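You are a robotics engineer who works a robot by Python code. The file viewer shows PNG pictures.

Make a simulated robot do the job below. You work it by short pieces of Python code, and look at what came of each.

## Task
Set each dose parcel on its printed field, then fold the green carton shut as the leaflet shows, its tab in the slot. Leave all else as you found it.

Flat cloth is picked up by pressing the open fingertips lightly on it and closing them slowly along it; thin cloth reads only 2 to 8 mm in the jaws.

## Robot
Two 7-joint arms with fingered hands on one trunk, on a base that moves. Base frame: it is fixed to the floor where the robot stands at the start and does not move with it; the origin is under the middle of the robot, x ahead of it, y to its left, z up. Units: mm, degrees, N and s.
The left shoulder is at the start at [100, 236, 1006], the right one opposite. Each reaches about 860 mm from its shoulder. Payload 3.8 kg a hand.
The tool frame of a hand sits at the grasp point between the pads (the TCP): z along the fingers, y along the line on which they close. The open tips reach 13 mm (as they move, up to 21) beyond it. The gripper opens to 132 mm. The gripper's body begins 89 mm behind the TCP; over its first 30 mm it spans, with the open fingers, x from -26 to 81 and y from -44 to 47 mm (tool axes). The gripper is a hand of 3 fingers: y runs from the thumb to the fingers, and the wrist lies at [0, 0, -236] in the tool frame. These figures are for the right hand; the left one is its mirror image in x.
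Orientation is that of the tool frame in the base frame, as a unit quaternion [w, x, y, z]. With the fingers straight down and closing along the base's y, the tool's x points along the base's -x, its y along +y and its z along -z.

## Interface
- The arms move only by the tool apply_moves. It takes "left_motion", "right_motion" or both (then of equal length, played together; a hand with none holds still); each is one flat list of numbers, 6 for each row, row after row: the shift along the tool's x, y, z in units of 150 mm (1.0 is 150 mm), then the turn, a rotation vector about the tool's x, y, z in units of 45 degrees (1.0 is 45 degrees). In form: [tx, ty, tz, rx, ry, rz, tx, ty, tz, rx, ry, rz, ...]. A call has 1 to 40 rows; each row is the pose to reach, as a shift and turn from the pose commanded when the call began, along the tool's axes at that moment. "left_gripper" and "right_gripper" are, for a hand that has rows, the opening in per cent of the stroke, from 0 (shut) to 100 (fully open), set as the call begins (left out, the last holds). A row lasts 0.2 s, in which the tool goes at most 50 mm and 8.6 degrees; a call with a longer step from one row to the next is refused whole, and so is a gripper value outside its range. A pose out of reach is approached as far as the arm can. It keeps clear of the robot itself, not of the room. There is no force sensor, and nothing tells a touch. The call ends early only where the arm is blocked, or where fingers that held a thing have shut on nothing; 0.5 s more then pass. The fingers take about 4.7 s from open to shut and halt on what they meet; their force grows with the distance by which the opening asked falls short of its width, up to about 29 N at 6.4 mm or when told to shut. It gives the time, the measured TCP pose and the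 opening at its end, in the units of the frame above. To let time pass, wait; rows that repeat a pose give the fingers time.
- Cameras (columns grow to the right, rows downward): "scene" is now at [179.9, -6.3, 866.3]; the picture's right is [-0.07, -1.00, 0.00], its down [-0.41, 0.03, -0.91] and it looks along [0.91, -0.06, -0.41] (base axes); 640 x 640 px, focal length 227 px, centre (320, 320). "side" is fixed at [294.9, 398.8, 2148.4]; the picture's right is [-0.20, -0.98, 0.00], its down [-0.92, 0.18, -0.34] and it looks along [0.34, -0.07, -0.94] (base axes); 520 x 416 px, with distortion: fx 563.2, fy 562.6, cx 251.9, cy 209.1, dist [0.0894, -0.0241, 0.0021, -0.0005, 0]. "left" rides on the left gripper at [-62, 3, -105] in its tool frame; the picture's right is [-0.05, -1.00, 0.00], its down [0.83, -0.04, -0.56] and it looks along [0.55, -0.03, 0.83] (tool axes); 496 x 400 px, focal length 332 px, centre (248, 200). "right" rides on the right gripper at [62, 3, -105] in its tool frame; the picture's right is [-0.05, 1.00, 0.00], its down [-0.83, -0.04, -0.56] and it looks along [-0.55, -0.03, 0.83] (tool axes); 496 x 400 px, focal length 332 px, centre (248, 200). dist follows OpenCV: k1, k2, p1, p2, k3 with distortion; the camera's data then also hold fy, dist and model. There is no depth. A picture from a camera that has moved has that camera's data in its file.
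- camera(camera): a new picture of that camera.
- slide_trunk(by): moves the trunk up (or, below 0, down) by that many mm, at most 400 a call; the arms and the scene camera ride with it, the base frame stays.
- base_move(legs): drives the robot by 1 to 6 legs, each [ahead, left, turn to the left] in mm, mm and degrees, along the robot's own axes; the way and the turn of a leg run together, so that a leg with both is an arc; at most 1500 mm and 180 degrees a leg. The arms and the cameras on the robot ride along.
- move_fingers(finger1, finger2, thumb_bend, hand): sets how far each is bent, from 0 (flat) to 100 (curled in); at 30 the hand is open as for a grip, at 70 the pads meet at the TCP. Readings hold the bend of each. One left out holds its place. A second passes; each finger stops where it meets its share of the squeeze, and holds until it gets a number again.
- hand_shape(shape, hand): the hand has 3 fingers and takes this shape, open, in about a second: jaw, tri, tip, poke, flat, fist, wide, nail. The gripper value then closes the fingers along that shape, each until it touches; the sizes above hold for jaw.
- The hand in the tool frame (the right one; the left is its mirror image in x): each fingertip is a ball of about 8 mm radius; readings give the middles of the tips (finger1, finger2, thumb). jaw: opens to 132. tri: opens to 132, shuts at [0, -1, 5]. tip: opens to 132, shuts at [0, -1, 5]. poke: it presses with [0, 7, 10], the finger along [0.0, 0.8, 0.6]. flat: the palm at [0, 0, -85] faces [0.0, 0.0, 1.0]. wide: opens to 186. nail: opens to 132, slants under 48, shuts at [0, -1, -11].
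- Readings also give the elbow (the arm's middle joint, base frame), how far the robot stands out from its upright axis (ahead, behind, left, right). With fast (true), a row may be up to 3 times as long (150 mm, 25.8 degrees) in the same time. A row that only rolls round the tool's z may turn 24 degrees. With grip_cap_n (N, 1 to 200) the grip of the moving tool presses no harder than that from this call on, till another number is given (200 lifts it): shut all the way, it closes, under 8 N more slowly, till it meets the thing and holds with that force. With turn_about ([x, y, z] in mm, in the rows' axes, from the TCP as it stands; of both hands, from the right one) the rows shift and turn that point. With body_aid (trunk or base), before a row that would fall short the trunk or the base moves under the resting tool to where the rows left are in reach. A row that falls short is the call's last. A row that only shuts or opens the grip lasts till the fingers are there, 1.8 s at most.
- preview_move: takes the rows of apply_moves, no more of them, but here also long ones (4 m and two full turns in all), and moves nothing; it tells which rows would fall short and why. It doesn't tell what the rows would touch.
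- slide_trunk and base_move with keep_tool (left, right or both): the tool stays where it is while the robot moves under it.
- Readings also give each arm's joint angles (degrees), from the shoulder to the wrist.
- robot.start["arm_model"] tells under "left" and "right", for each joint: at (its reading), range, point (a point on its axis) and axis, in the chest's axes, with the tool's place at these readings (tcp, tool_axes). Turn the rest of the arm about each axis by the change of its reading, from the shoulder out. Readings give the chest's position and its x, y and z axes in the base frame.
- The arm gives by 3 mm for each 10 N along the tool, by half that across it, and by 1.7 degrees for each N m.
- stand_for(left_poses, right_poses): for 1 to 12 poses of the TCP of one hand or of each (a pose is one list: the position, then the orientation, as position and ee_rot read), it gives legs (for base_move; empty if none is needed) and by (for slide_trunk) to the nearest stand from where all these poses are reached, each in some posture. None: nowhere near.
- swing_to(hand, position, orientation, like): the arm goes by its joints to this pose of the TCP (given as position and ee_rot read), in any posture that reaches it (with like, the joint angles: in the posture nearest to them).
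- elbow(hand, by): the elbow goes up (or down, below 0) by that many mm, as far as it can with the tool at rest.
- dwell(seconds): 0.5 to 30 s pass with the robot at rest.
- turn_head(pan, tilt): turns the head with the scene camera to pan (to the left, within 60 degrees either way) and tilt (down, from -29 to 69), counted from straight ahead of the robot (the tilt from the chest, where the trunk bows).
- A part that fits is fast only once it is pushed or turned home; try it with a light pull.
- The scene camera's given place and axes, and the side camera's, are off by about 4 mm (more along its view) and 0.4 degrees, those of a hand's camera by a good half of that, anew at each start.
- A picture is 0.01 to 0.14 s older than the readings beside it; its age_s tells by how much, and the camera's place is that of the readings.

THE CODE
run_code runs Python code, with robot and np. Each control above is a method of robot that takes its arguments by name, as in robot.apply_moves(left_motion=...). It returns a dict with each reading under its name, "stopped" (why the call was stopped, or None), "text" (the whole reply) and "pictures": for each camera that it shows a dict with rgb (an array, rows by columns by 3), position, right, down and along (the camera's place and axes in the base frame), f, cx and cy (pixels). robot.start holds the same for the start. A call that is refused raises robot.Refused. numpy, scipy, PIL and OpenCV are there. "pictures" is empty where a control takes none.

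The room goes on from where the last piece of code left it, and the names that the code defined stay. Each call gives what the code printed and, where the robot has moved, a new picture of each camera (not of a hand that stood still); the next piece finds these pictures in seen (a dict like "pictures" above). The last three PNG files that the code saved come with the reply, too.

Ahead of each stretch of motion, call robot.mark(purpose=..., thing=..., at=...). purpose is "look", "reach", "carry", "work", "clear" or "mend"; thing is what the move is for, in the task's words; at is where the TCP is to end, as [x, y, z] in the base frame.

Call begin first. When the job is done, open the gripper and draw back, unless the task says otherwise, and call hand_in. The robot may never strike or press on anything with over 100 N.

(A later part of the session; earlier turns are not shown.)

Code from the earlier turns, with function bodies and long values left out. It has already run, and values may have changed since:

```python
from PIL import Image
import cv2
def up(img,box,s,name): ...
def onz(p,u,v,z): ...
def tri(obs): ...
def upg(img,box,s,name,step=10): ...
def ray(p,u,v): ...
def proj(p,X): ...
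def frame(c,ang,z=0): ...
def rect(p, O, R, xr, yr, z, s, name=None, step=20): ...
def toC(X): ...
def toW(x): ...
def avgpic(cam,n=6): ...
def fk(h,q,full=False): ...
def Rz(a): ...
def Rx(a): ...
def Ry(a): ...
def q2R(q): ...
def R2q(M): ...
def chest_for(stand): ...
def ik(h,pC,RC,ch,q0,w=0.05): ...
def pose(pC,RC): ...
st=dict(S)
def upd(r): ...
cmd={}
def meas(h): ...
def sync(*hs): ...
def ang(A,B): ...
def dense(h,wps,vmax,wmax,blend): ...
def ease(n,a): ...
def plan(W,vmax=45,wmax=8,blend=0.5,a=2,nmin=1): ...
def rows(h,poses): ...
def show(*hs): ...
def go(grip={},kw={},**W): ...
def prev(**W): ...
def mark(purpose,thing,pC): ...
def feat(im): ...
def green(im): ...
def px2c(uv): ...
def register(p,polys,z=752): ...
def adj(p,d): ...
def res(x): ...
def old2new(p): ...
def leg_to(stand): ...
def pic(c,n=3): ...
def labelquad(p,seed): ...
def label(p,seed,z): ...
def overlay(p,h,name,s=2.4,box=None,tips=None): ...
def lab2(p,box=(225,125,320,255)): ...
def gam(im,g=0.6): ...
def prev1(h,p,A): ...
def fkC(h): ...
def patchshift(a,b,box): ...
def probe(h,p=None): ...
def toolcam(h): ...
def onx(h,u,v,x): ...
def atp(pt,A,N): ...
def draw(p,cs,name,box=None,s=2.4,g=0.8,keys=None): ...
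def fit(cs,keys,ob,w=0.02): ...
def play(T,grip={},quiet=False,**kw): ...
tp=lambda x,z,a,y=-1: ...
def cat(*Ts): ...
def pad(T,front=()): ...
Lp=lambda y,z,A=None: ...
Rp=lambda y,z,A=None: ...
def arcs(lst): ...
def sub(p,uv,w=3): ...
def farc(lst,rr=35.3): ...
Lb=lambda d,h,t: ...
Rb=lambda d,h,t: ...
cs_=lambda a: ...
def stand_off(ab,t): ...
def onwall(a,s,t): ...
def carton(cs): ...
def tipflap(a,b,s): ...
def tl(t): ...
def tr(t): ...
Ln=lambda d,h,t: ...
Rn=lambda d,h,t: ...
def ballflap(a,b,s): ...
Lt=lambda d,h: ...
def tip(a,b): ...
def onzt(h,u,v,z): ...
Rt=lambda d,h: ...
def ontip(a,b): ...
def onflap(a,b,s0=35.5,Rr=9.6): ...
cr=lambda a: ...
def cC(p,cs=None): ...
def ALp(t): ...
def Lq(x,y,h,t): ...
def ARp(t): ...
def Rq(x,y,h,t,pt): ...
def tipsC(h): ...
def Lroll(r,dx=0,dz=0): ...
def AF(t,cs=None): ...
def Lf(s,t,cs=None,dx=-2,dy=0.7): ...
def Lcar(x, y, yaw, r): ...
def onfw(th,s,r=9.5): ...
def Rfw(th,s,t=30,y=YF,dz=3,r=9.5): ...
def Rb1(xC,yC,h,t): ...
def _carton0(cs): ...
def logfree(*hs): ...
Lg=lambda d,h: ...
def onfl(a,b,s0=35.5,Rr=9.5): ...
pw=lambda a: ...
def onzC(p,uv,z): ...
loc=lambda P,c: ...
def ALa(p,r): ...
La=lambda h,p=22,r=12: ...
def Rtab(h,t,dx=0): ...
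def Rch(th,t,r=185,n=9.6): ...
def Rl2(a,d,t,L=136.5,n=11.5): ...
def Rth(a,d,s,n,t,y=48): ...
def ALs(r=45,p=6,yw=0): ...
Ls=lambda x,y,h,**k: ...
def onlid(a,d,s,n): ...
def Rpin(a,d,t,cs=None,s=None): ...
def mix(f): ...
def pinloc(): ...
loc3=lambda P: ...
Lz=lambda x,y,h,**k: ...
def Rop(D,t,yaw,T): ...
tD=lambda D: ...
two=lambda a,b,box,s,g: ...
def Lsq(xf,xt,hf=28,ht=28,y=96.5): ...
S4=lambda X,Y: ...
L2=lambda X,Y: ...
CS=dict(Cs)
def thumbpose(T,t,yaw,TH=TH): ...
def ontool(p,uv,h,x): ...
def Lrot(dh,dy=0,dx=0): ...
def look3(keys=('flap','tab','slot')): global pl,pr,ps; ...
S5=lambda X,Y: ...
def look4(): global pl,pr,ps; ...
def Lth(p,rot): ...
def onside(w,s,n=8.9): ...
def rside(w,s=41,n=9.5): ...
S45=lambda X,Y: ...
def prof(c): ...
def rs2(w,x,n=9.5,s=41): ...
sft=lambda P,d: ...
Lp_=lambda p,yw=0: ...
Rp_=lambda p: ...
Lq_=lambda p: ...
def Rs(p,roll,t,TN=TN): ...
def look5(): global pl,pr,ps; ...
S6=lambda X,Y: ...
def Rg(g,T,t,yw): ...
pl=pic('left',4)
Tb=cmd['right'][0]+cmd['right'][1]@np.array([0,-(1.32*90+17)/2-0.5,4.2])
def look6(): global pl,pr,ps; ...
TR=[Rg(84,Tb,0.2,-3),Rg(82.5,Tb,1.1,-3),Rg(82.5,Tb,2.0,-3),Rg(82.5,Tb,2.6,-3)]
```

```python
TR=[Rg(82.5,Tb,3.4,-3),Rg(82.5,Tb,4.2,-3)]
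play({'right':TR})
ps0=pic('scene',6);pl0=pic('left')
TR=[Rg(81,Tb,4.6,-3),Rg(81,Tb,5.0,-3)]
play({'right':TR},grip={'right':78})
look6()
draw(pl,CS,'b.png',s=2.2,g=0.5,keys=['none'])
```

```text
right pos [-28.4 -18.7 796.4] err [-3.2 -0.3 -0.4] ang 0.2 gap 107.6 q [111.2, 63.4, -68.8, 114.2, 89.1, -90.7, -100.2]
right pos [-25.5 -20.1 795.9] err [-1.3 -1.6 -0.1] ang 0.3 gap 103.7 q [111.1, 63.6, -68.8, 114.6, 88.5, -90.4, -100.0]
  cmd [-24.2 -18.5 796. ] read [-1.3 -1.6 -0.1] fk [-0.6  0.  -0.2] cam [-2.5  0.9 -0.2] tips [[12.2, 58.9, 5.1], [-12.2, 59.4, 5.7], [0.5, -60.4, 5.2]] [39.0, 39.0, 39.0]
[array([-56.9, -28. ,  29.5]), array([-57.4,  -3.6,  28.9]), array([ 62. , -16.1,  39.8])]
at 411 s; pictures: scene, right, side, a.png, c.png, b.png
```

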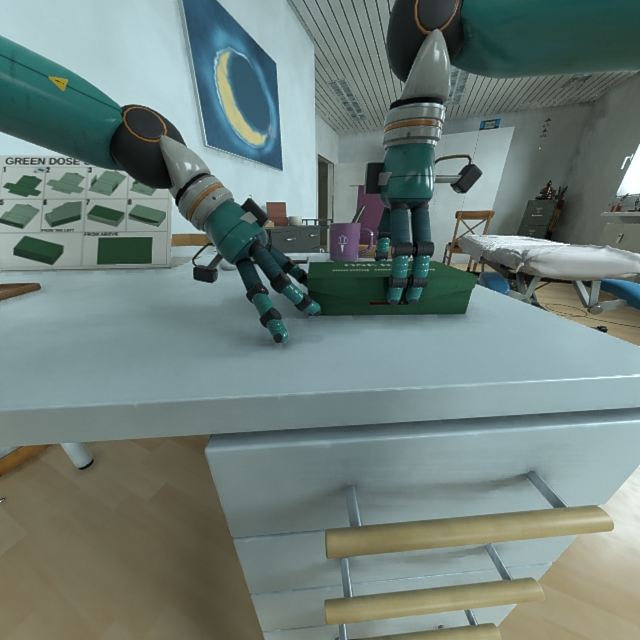

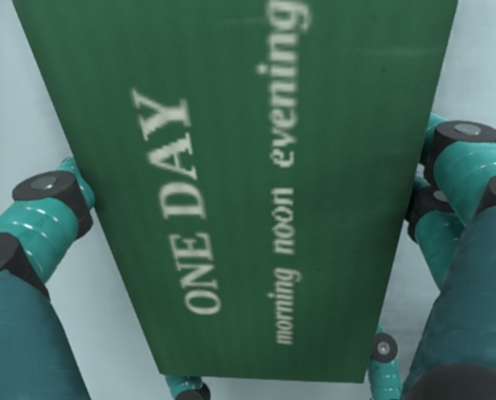

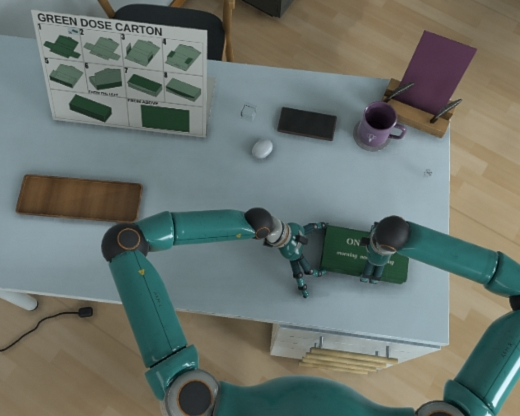

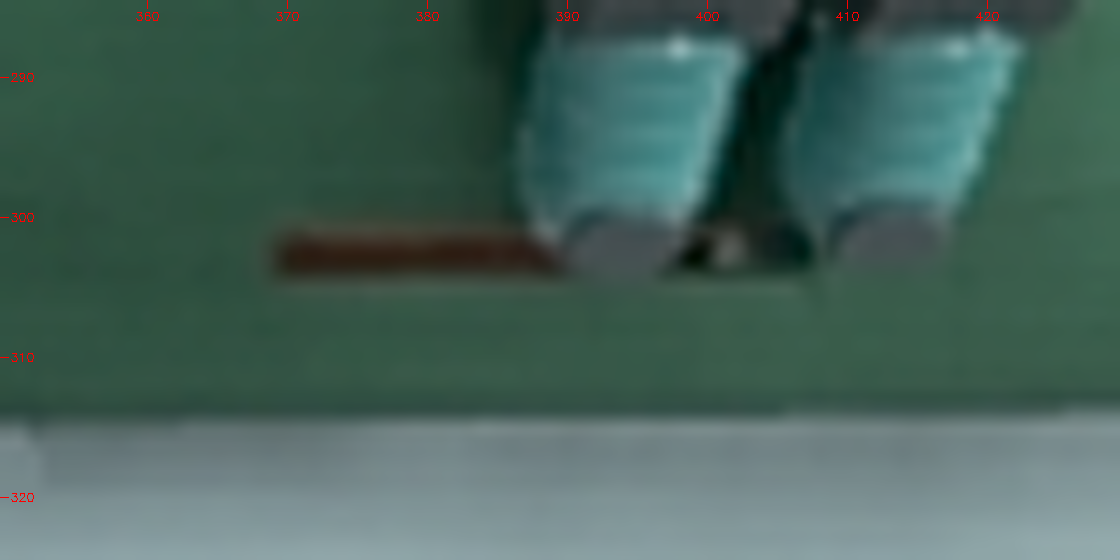

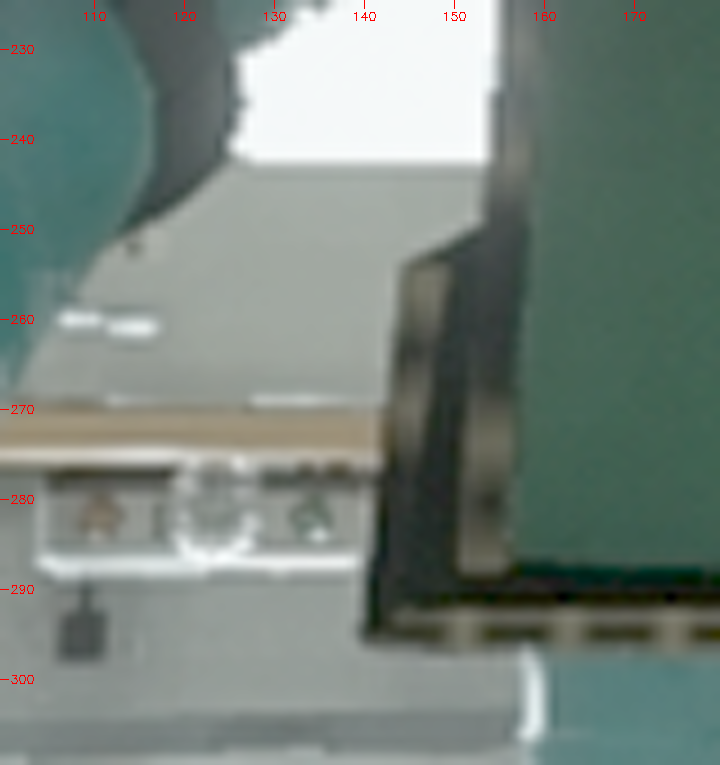

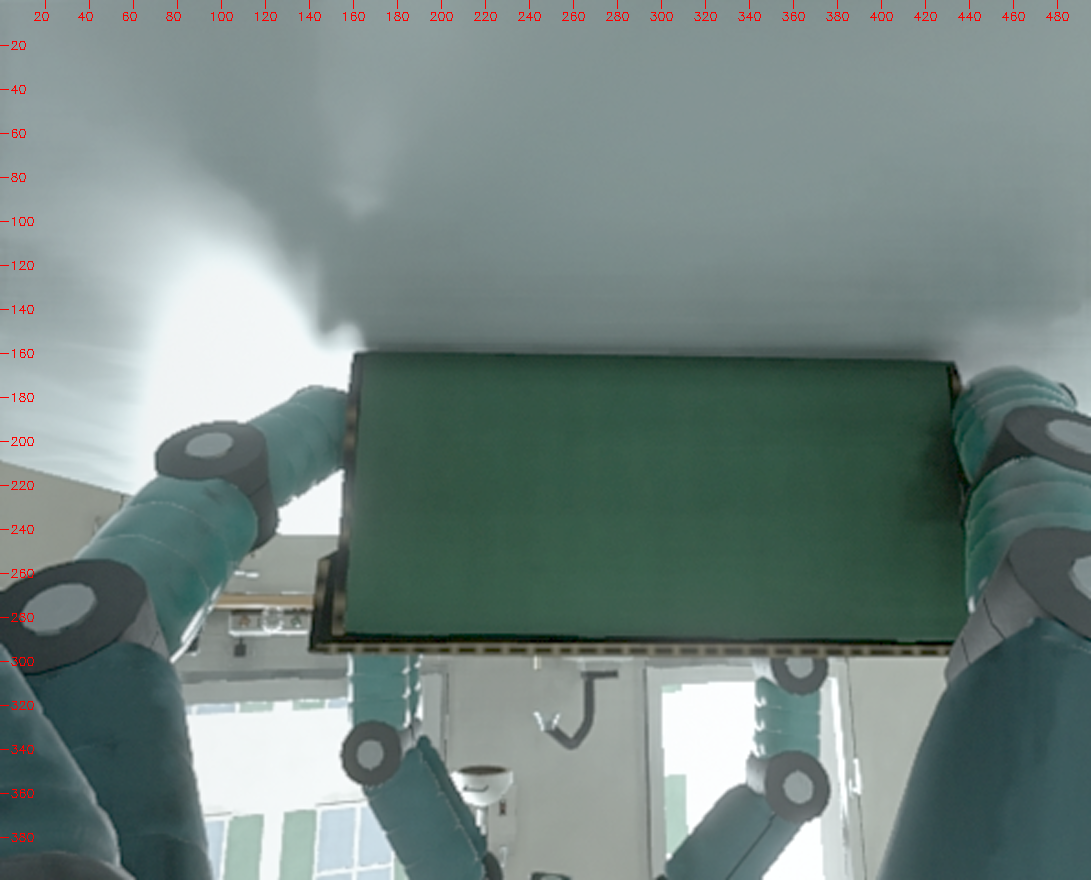

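```python
mark('clear','green carton',cmd['right'][0])
try: play({'right':[cmd['right']]},grip={'right':88})
except RuntimeError as e: print('ERR',e)
look6()
```

```text
right pos [-27.2 -18.6 795.9] err [-3.  -0.1 -0.1] ang 0.3 gap 115.7 q [111.0, 63.6, -68.9, 114.8, 88.2, -90.4, -99.9]
  cmd [-24.2 -18.5 796. ] read [-3.  -0.1 -0.1] fk [-0.9 -0.5 -1.4] cam [-2.8 -1.4 -0.4] tips [[12.3, 65.4, 4.9], [-12.1, 66.0, 5.6], [-0.4, -66.8, 4.5]] [35.0, 35.0, 35.0]
[array([-63.4, -28.1,  29.2]), array([-63.9,  -3.7,  28.4]), array([ 68.3, -15.2,  41.1])]
at 412 s; pictures: scene, right, side, a.png, c.png
```

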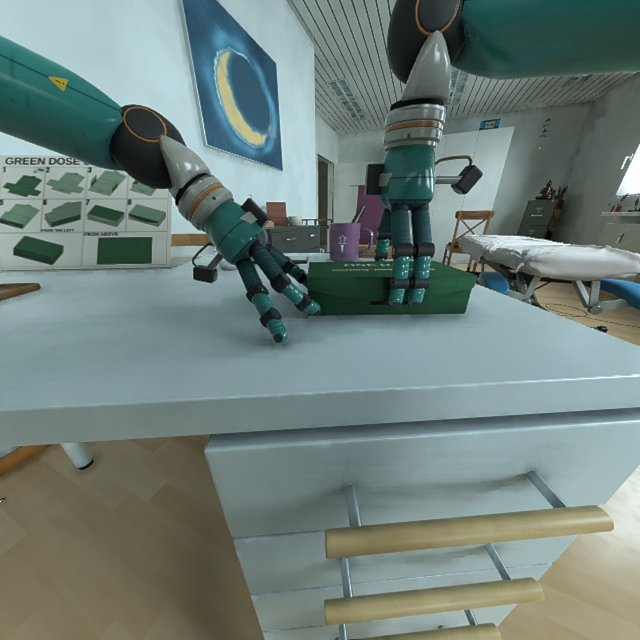

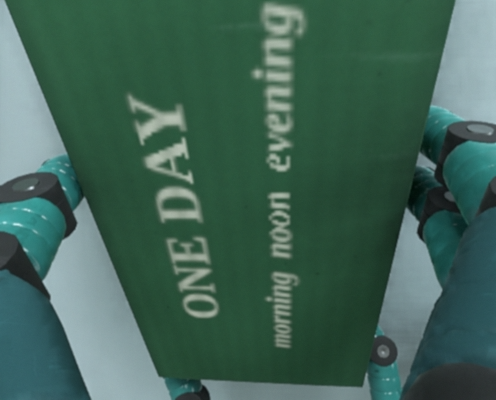

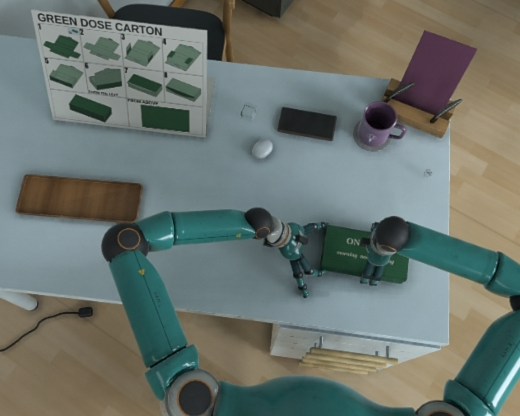

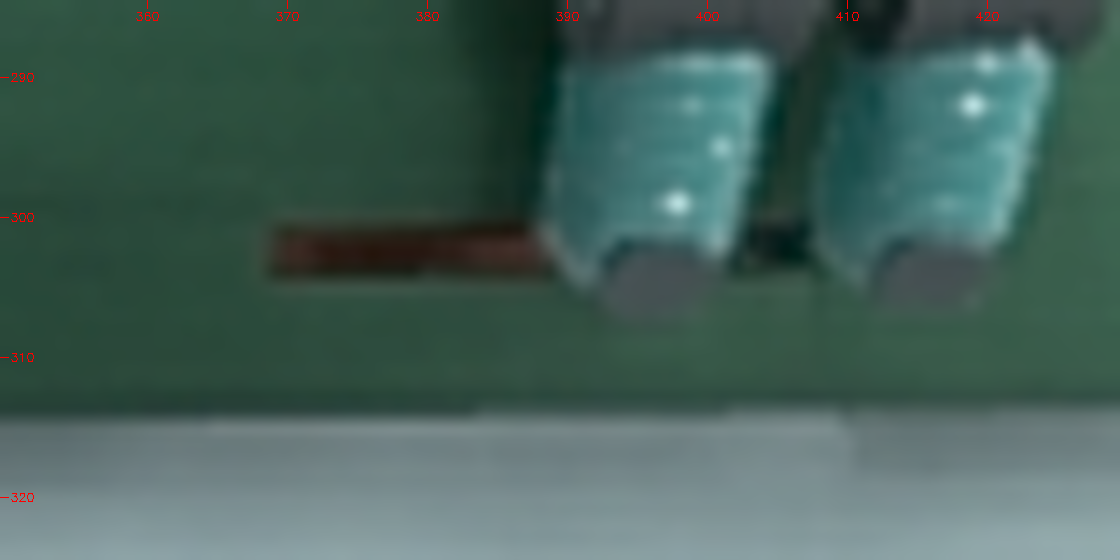

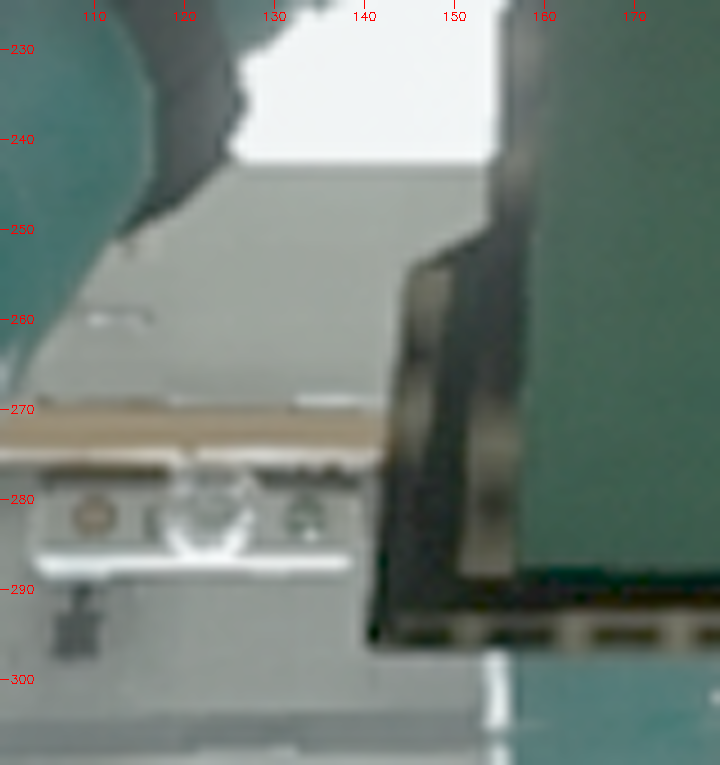

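```python
try: play({'right':[cmd['right']]},grip={'right':100})
except RuntimeError as e: print('ERR',e)
mark('clear','green carton',cmd['left'][0])
r=upd(robot.move_fingers(finger2=35,thumb_bend=20,hand='left'));print(r.get('stopped'),st['left_fingertips'],st['left_bend'])
look6()
draw(pl,CS,'b.png',s=2.2,g=0.5,keys=['none'])
print([loc3(t) for t in tipsC('left')])
```

```text
right pos [-27.  -18.5 796. ] err [-2.8  0.  -0. ] ang 0.3 gap 131.6 q [111.0, 63.6, -68.9, 114.8, 88.2, -90.4, -99.9]
None [[-11.2, 104.0, -12.7], [12.6, 64.9, 4.4], [-0.6, -88.4, -2.9]] [0.0, 36.0, 17.0]
  cmd [-24.2 -18.5 796. ] read [-2.8  0.  -0. ] fk [-0.9 -0.5 -1.4] cam [-2.7 -1.2 -0.3] tips [[12.4, 74.8, 5.2], [-11.7, 74.1, 4.6], [0.1, -74.9, 3.7]] [30.0, 30.0, 30.0]
[array([-72.7, -28.2,  28. ]), array([-72.1,  -4.1,  28.7]), array([ 76.3, -15.6,  42.6])]
[array([-122.3,  122.8,    9.5]), array([-83.9,  93. ,  14.7]), array([ 69.7, 104.8,  16.8])]
at 414 s; pictures: scene, right, left, side, a.png, c.png, b.png
```

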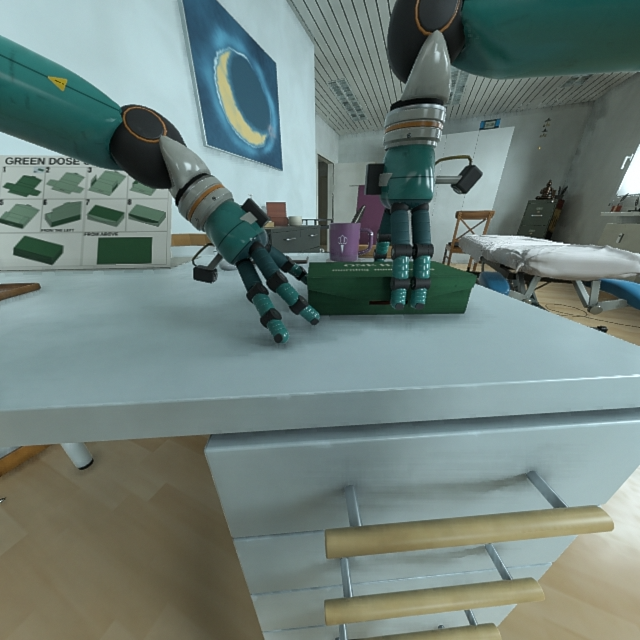

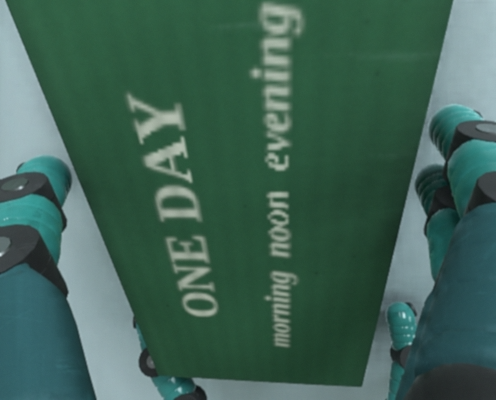

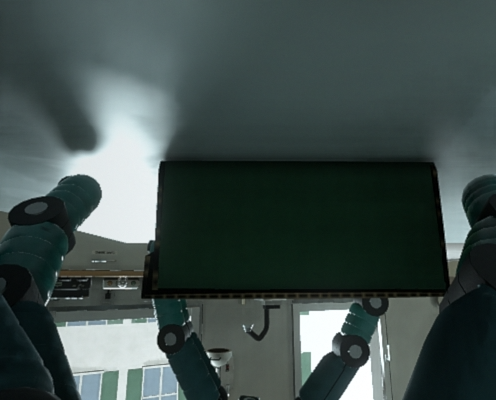

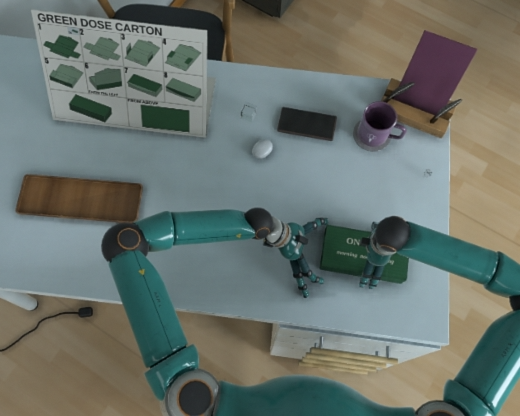

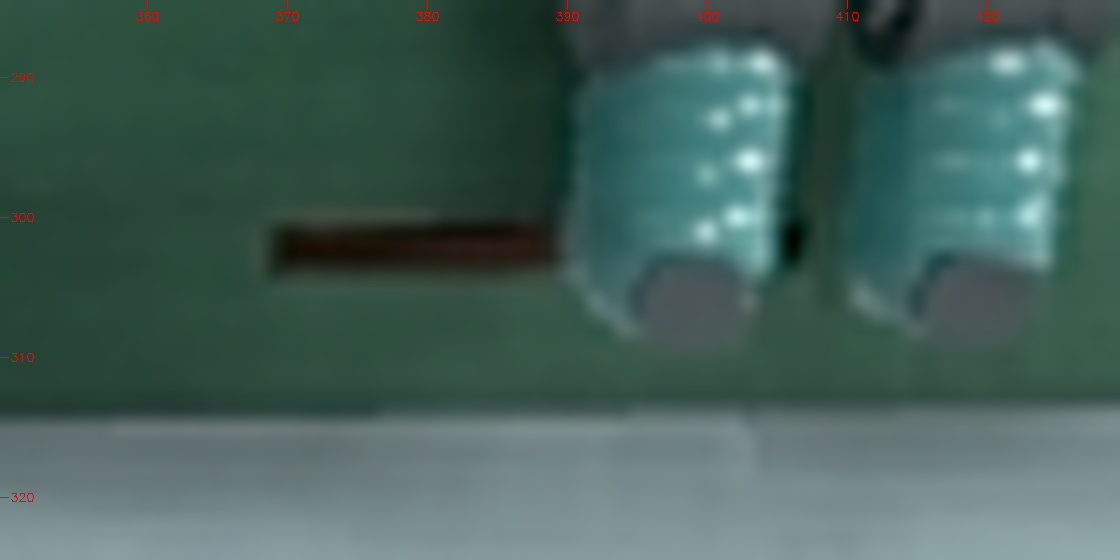

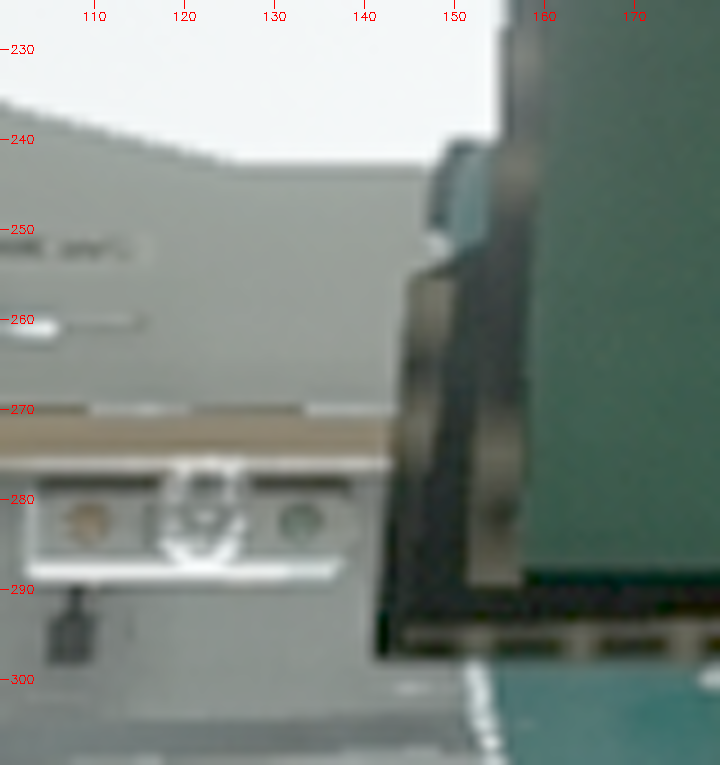

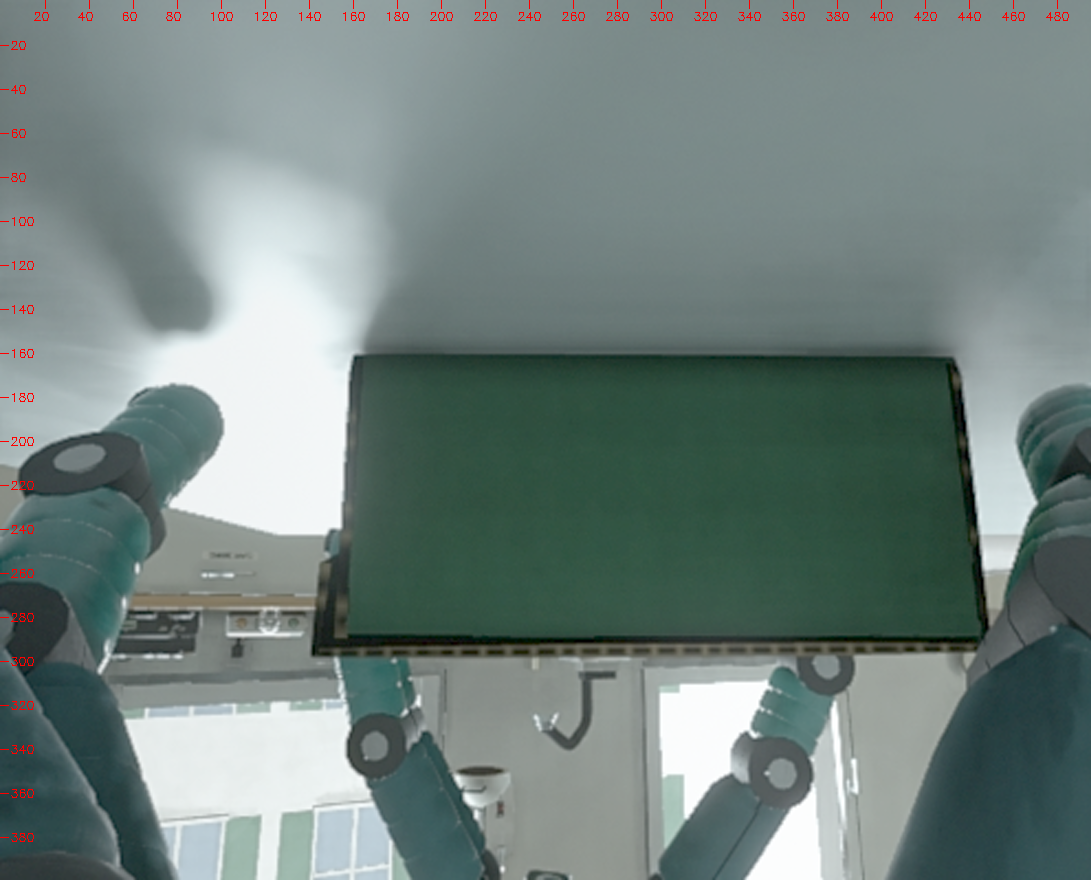

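```python
P0,A0=cmd['right'];PL0,AL0=cmd['left']
WR=[(P0+[1,0,70],A0),(P0+[-15,-150,150],A0)]
WL=[(PL0+[0,45,25],AL0),(PL0+[-15,110,115],AL0)]
mark('clear','green carton',WR[-1][0])
play(plan({'right':WR,'left':WL},vmax=30,wmax=6,blend=0.3))
ps=pic('scene');ps=pic('scene',6);pl=pic('left');pr=pic('right');pd=pic('side',6)
psA=ps
draw(ps,CS,'a.png',box=(280,245,500,335),s=6,g=0.7,keys=['none'])
draw(pr,CS,'b.png',s=2.2,g=0.7,keys=['none'])
draw(pd,CS,'c.png',box=(290,200,440,310),s=7,keys=['none'])
```

```text
right pos [ -41.3 -169.1  945.7] err [-2.1 -0.6 -0.3] ang 0.3 gap 131.6 q [117.6, 88.8, -57.1, 112.4, 106.2, -103.3, -121.7]
left pos [-54.3 212.7 882.9] err [-1.6  0.6 -0.2] ang 0.2 gap 175.0 q [122.2, 87.6, -85.2, 117.4, -47.1, 50.4, 37.4]
at 416 s; pictures: scene, right, left, side, a.png, b.png, c.png
```

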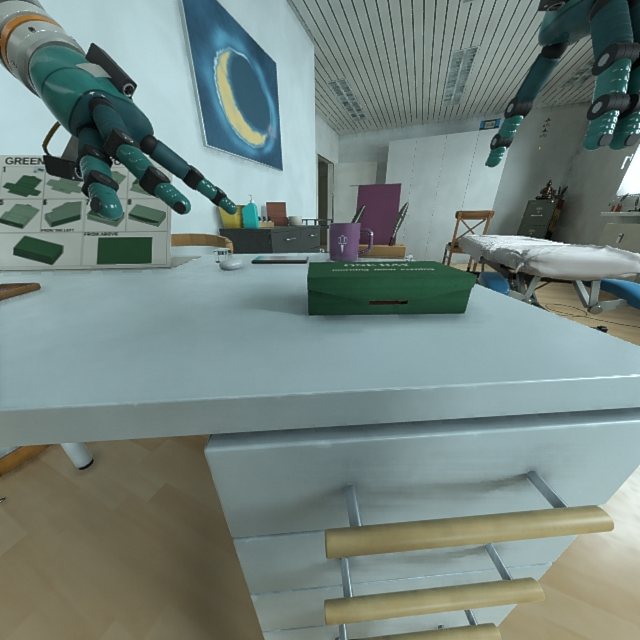

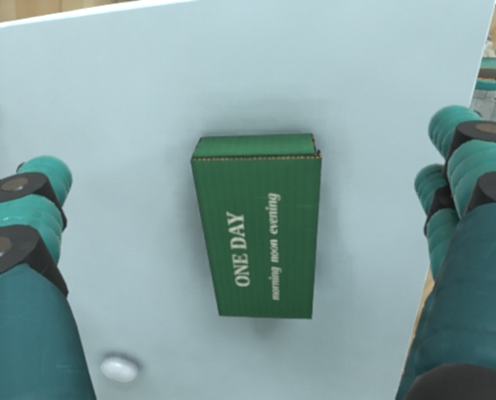

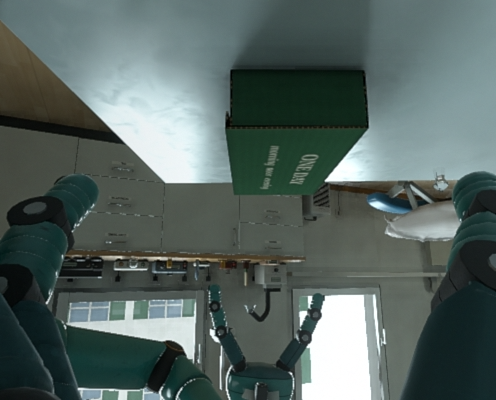

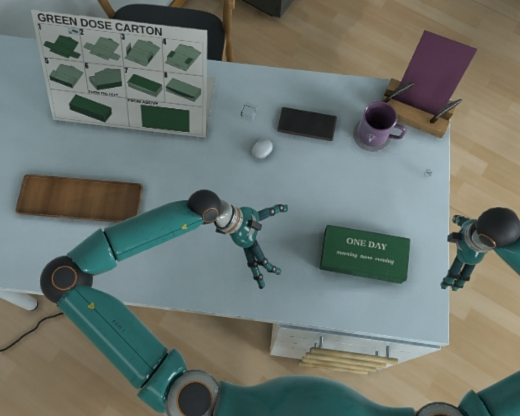

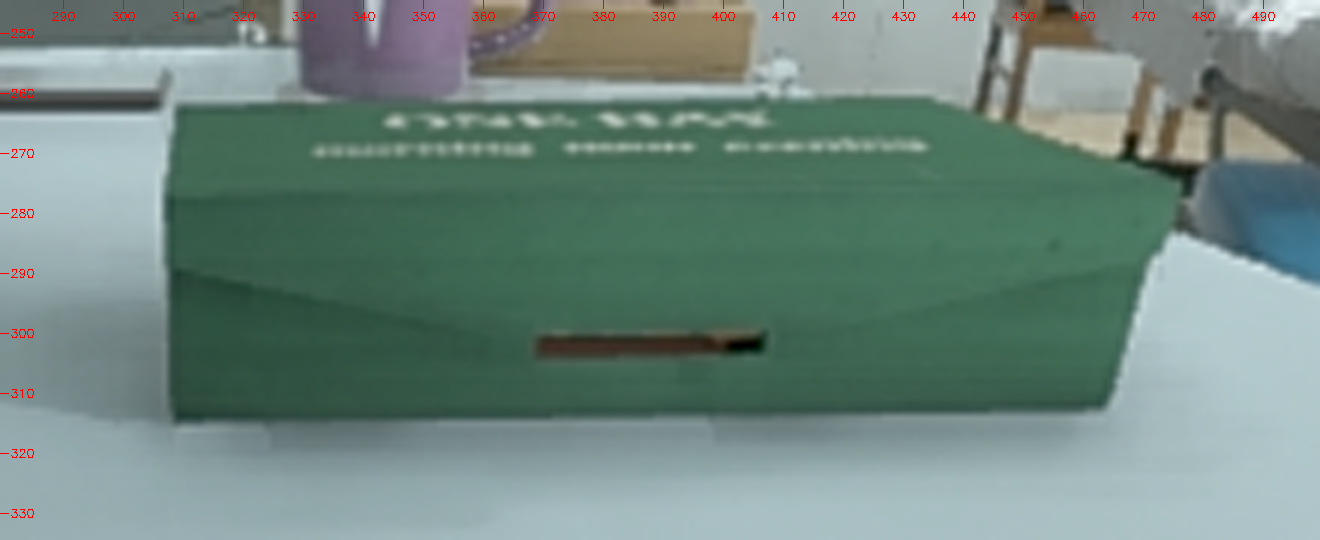

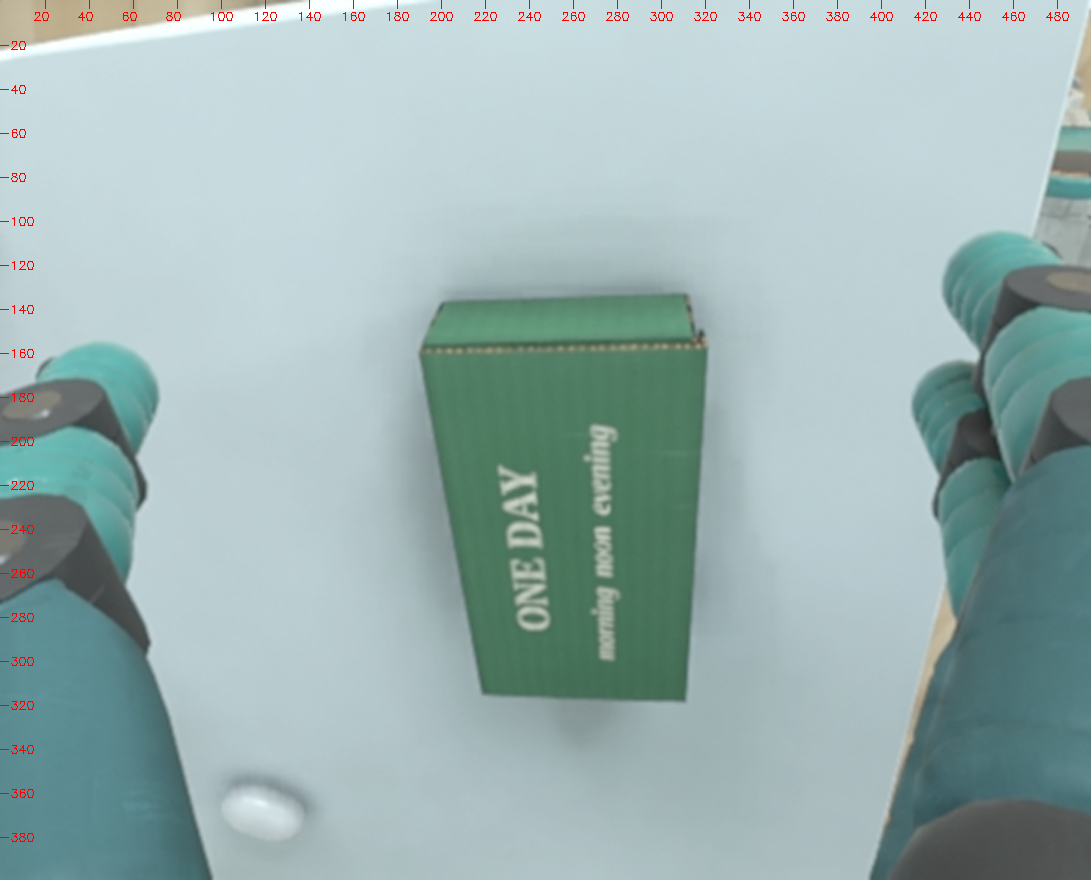

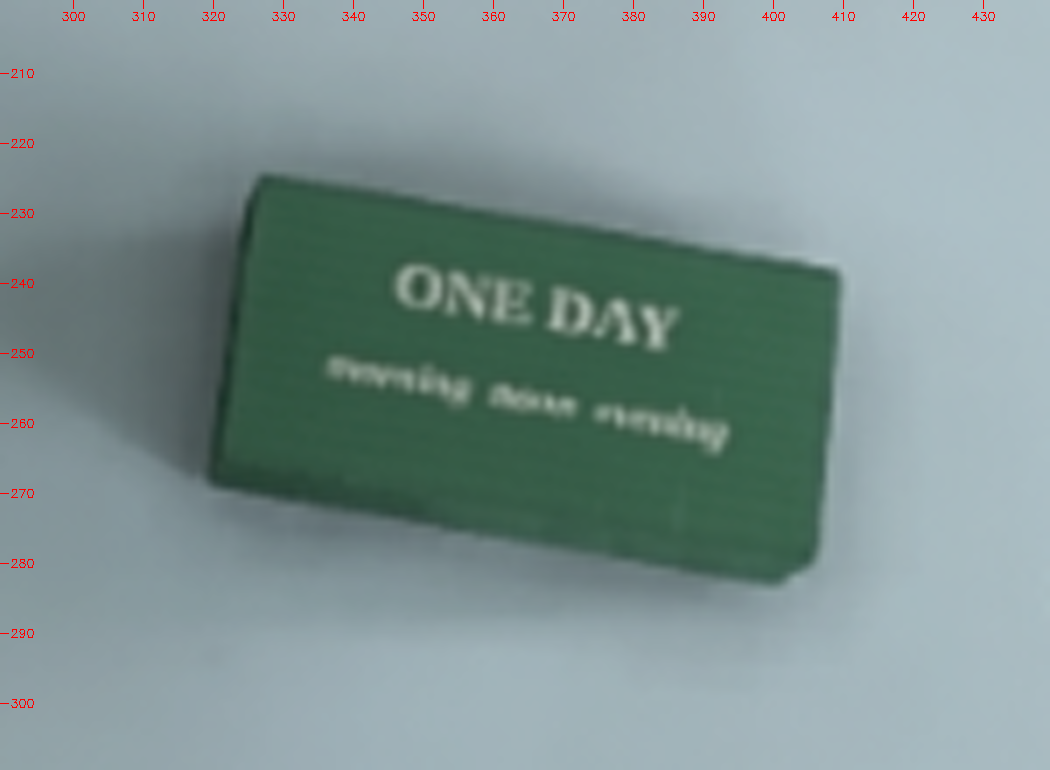

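```python
plA=pic('left',6);prA=pic('right',6)
upd(robot.dwell(seconds=12))
ps=pic('scene');ps=pic('scene',8);pl=pic('left',6);pr=pic('right',6);pd=pic('side',6)
def crop(p,b,s,g): return cv2.resize(np.ascontiguousarray(gam(p['rgb'],g)[b[1]:b[3],b[0]:b[2]]),None,fx=s,fy=s,interpolation=cv2.INTER_CUBIC)
Image.fromarray(np.vstack([np.hstack([crop(q,(215,60,375,140),4,0.5) for q in(plA,pl)]),np.hstack([crop(q,(175,120,335,175),4,0.7) for q in(prA,pr)]),np.hstack([crop(q,(348,280,428,320),8,0.7) for q in(psA,ps)])])).save('a.png')
p0=robot.start['pictures']['side']
Image.fromarray(np.hstack([crop(p0,(0,0,520,416),1.4,1),crop(pd,(0,0,520,416),1.4,1)])).save('b.png')
```

```text
at 428 s; pictures: scene, side, a.png, b.png
```

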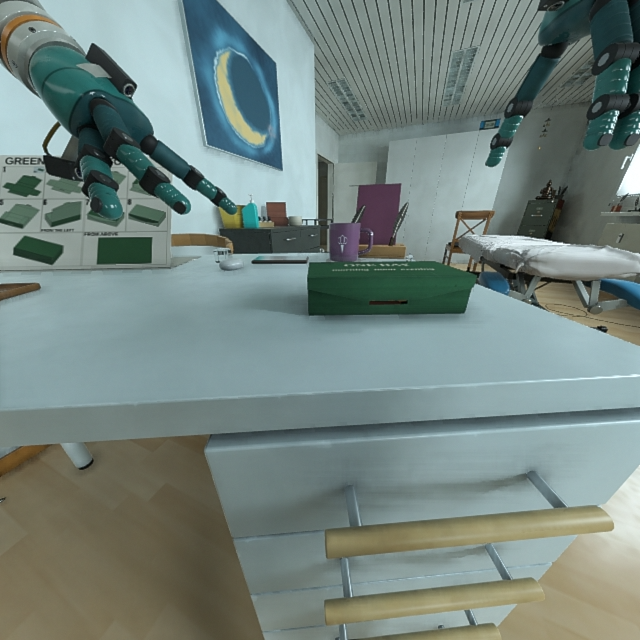

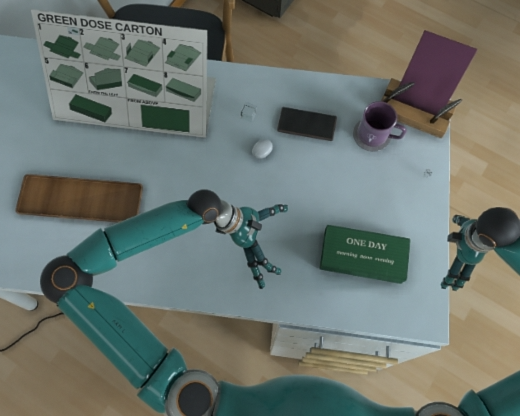

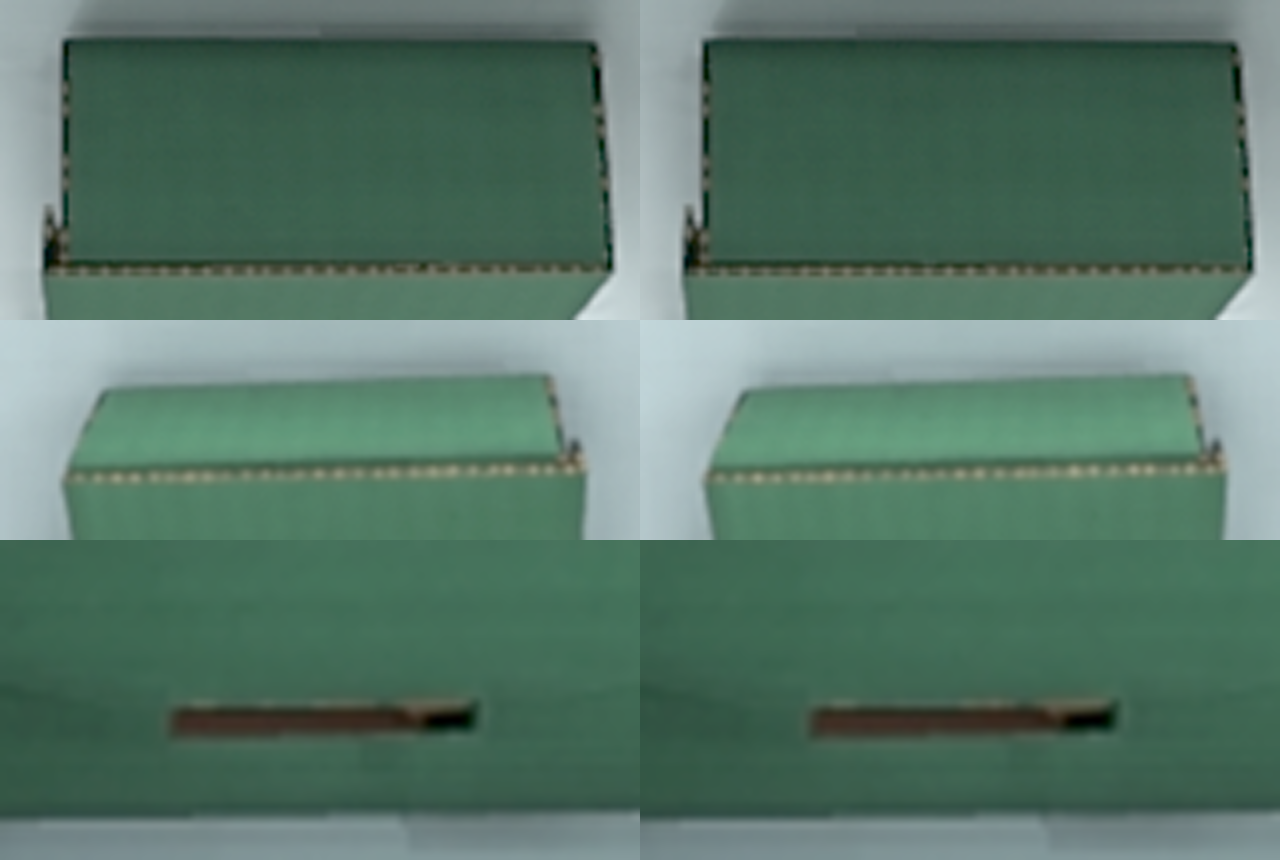

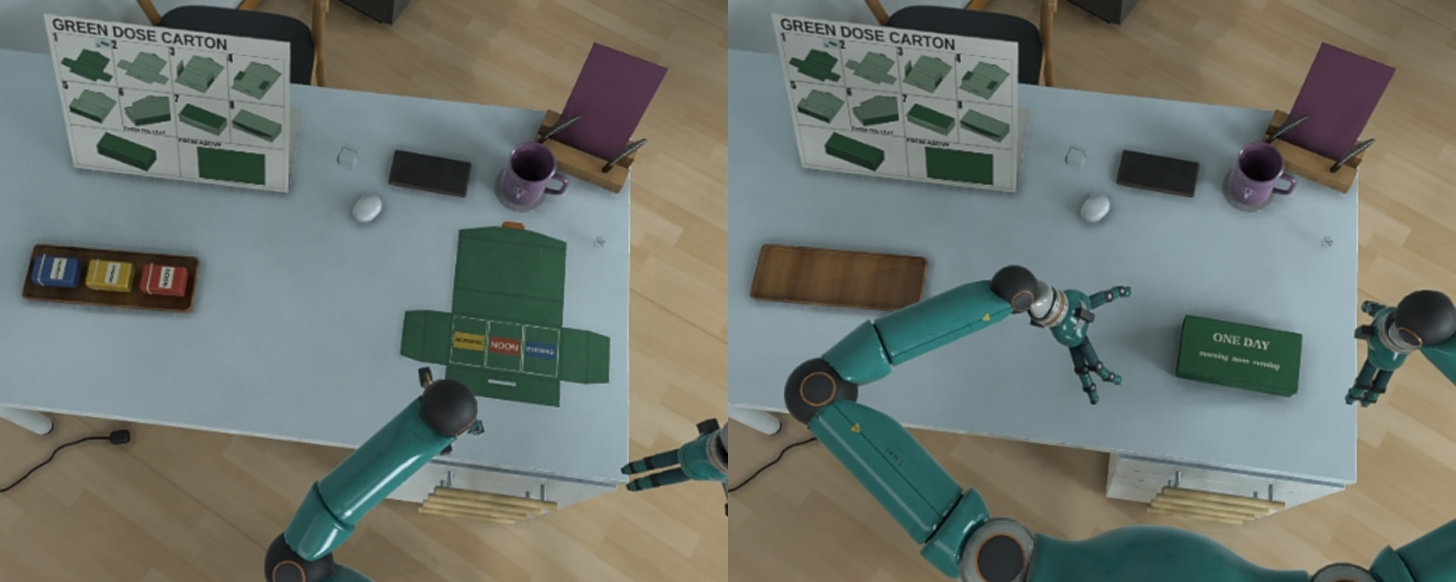

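Request:
hand_in()

```text
Handed in.
```

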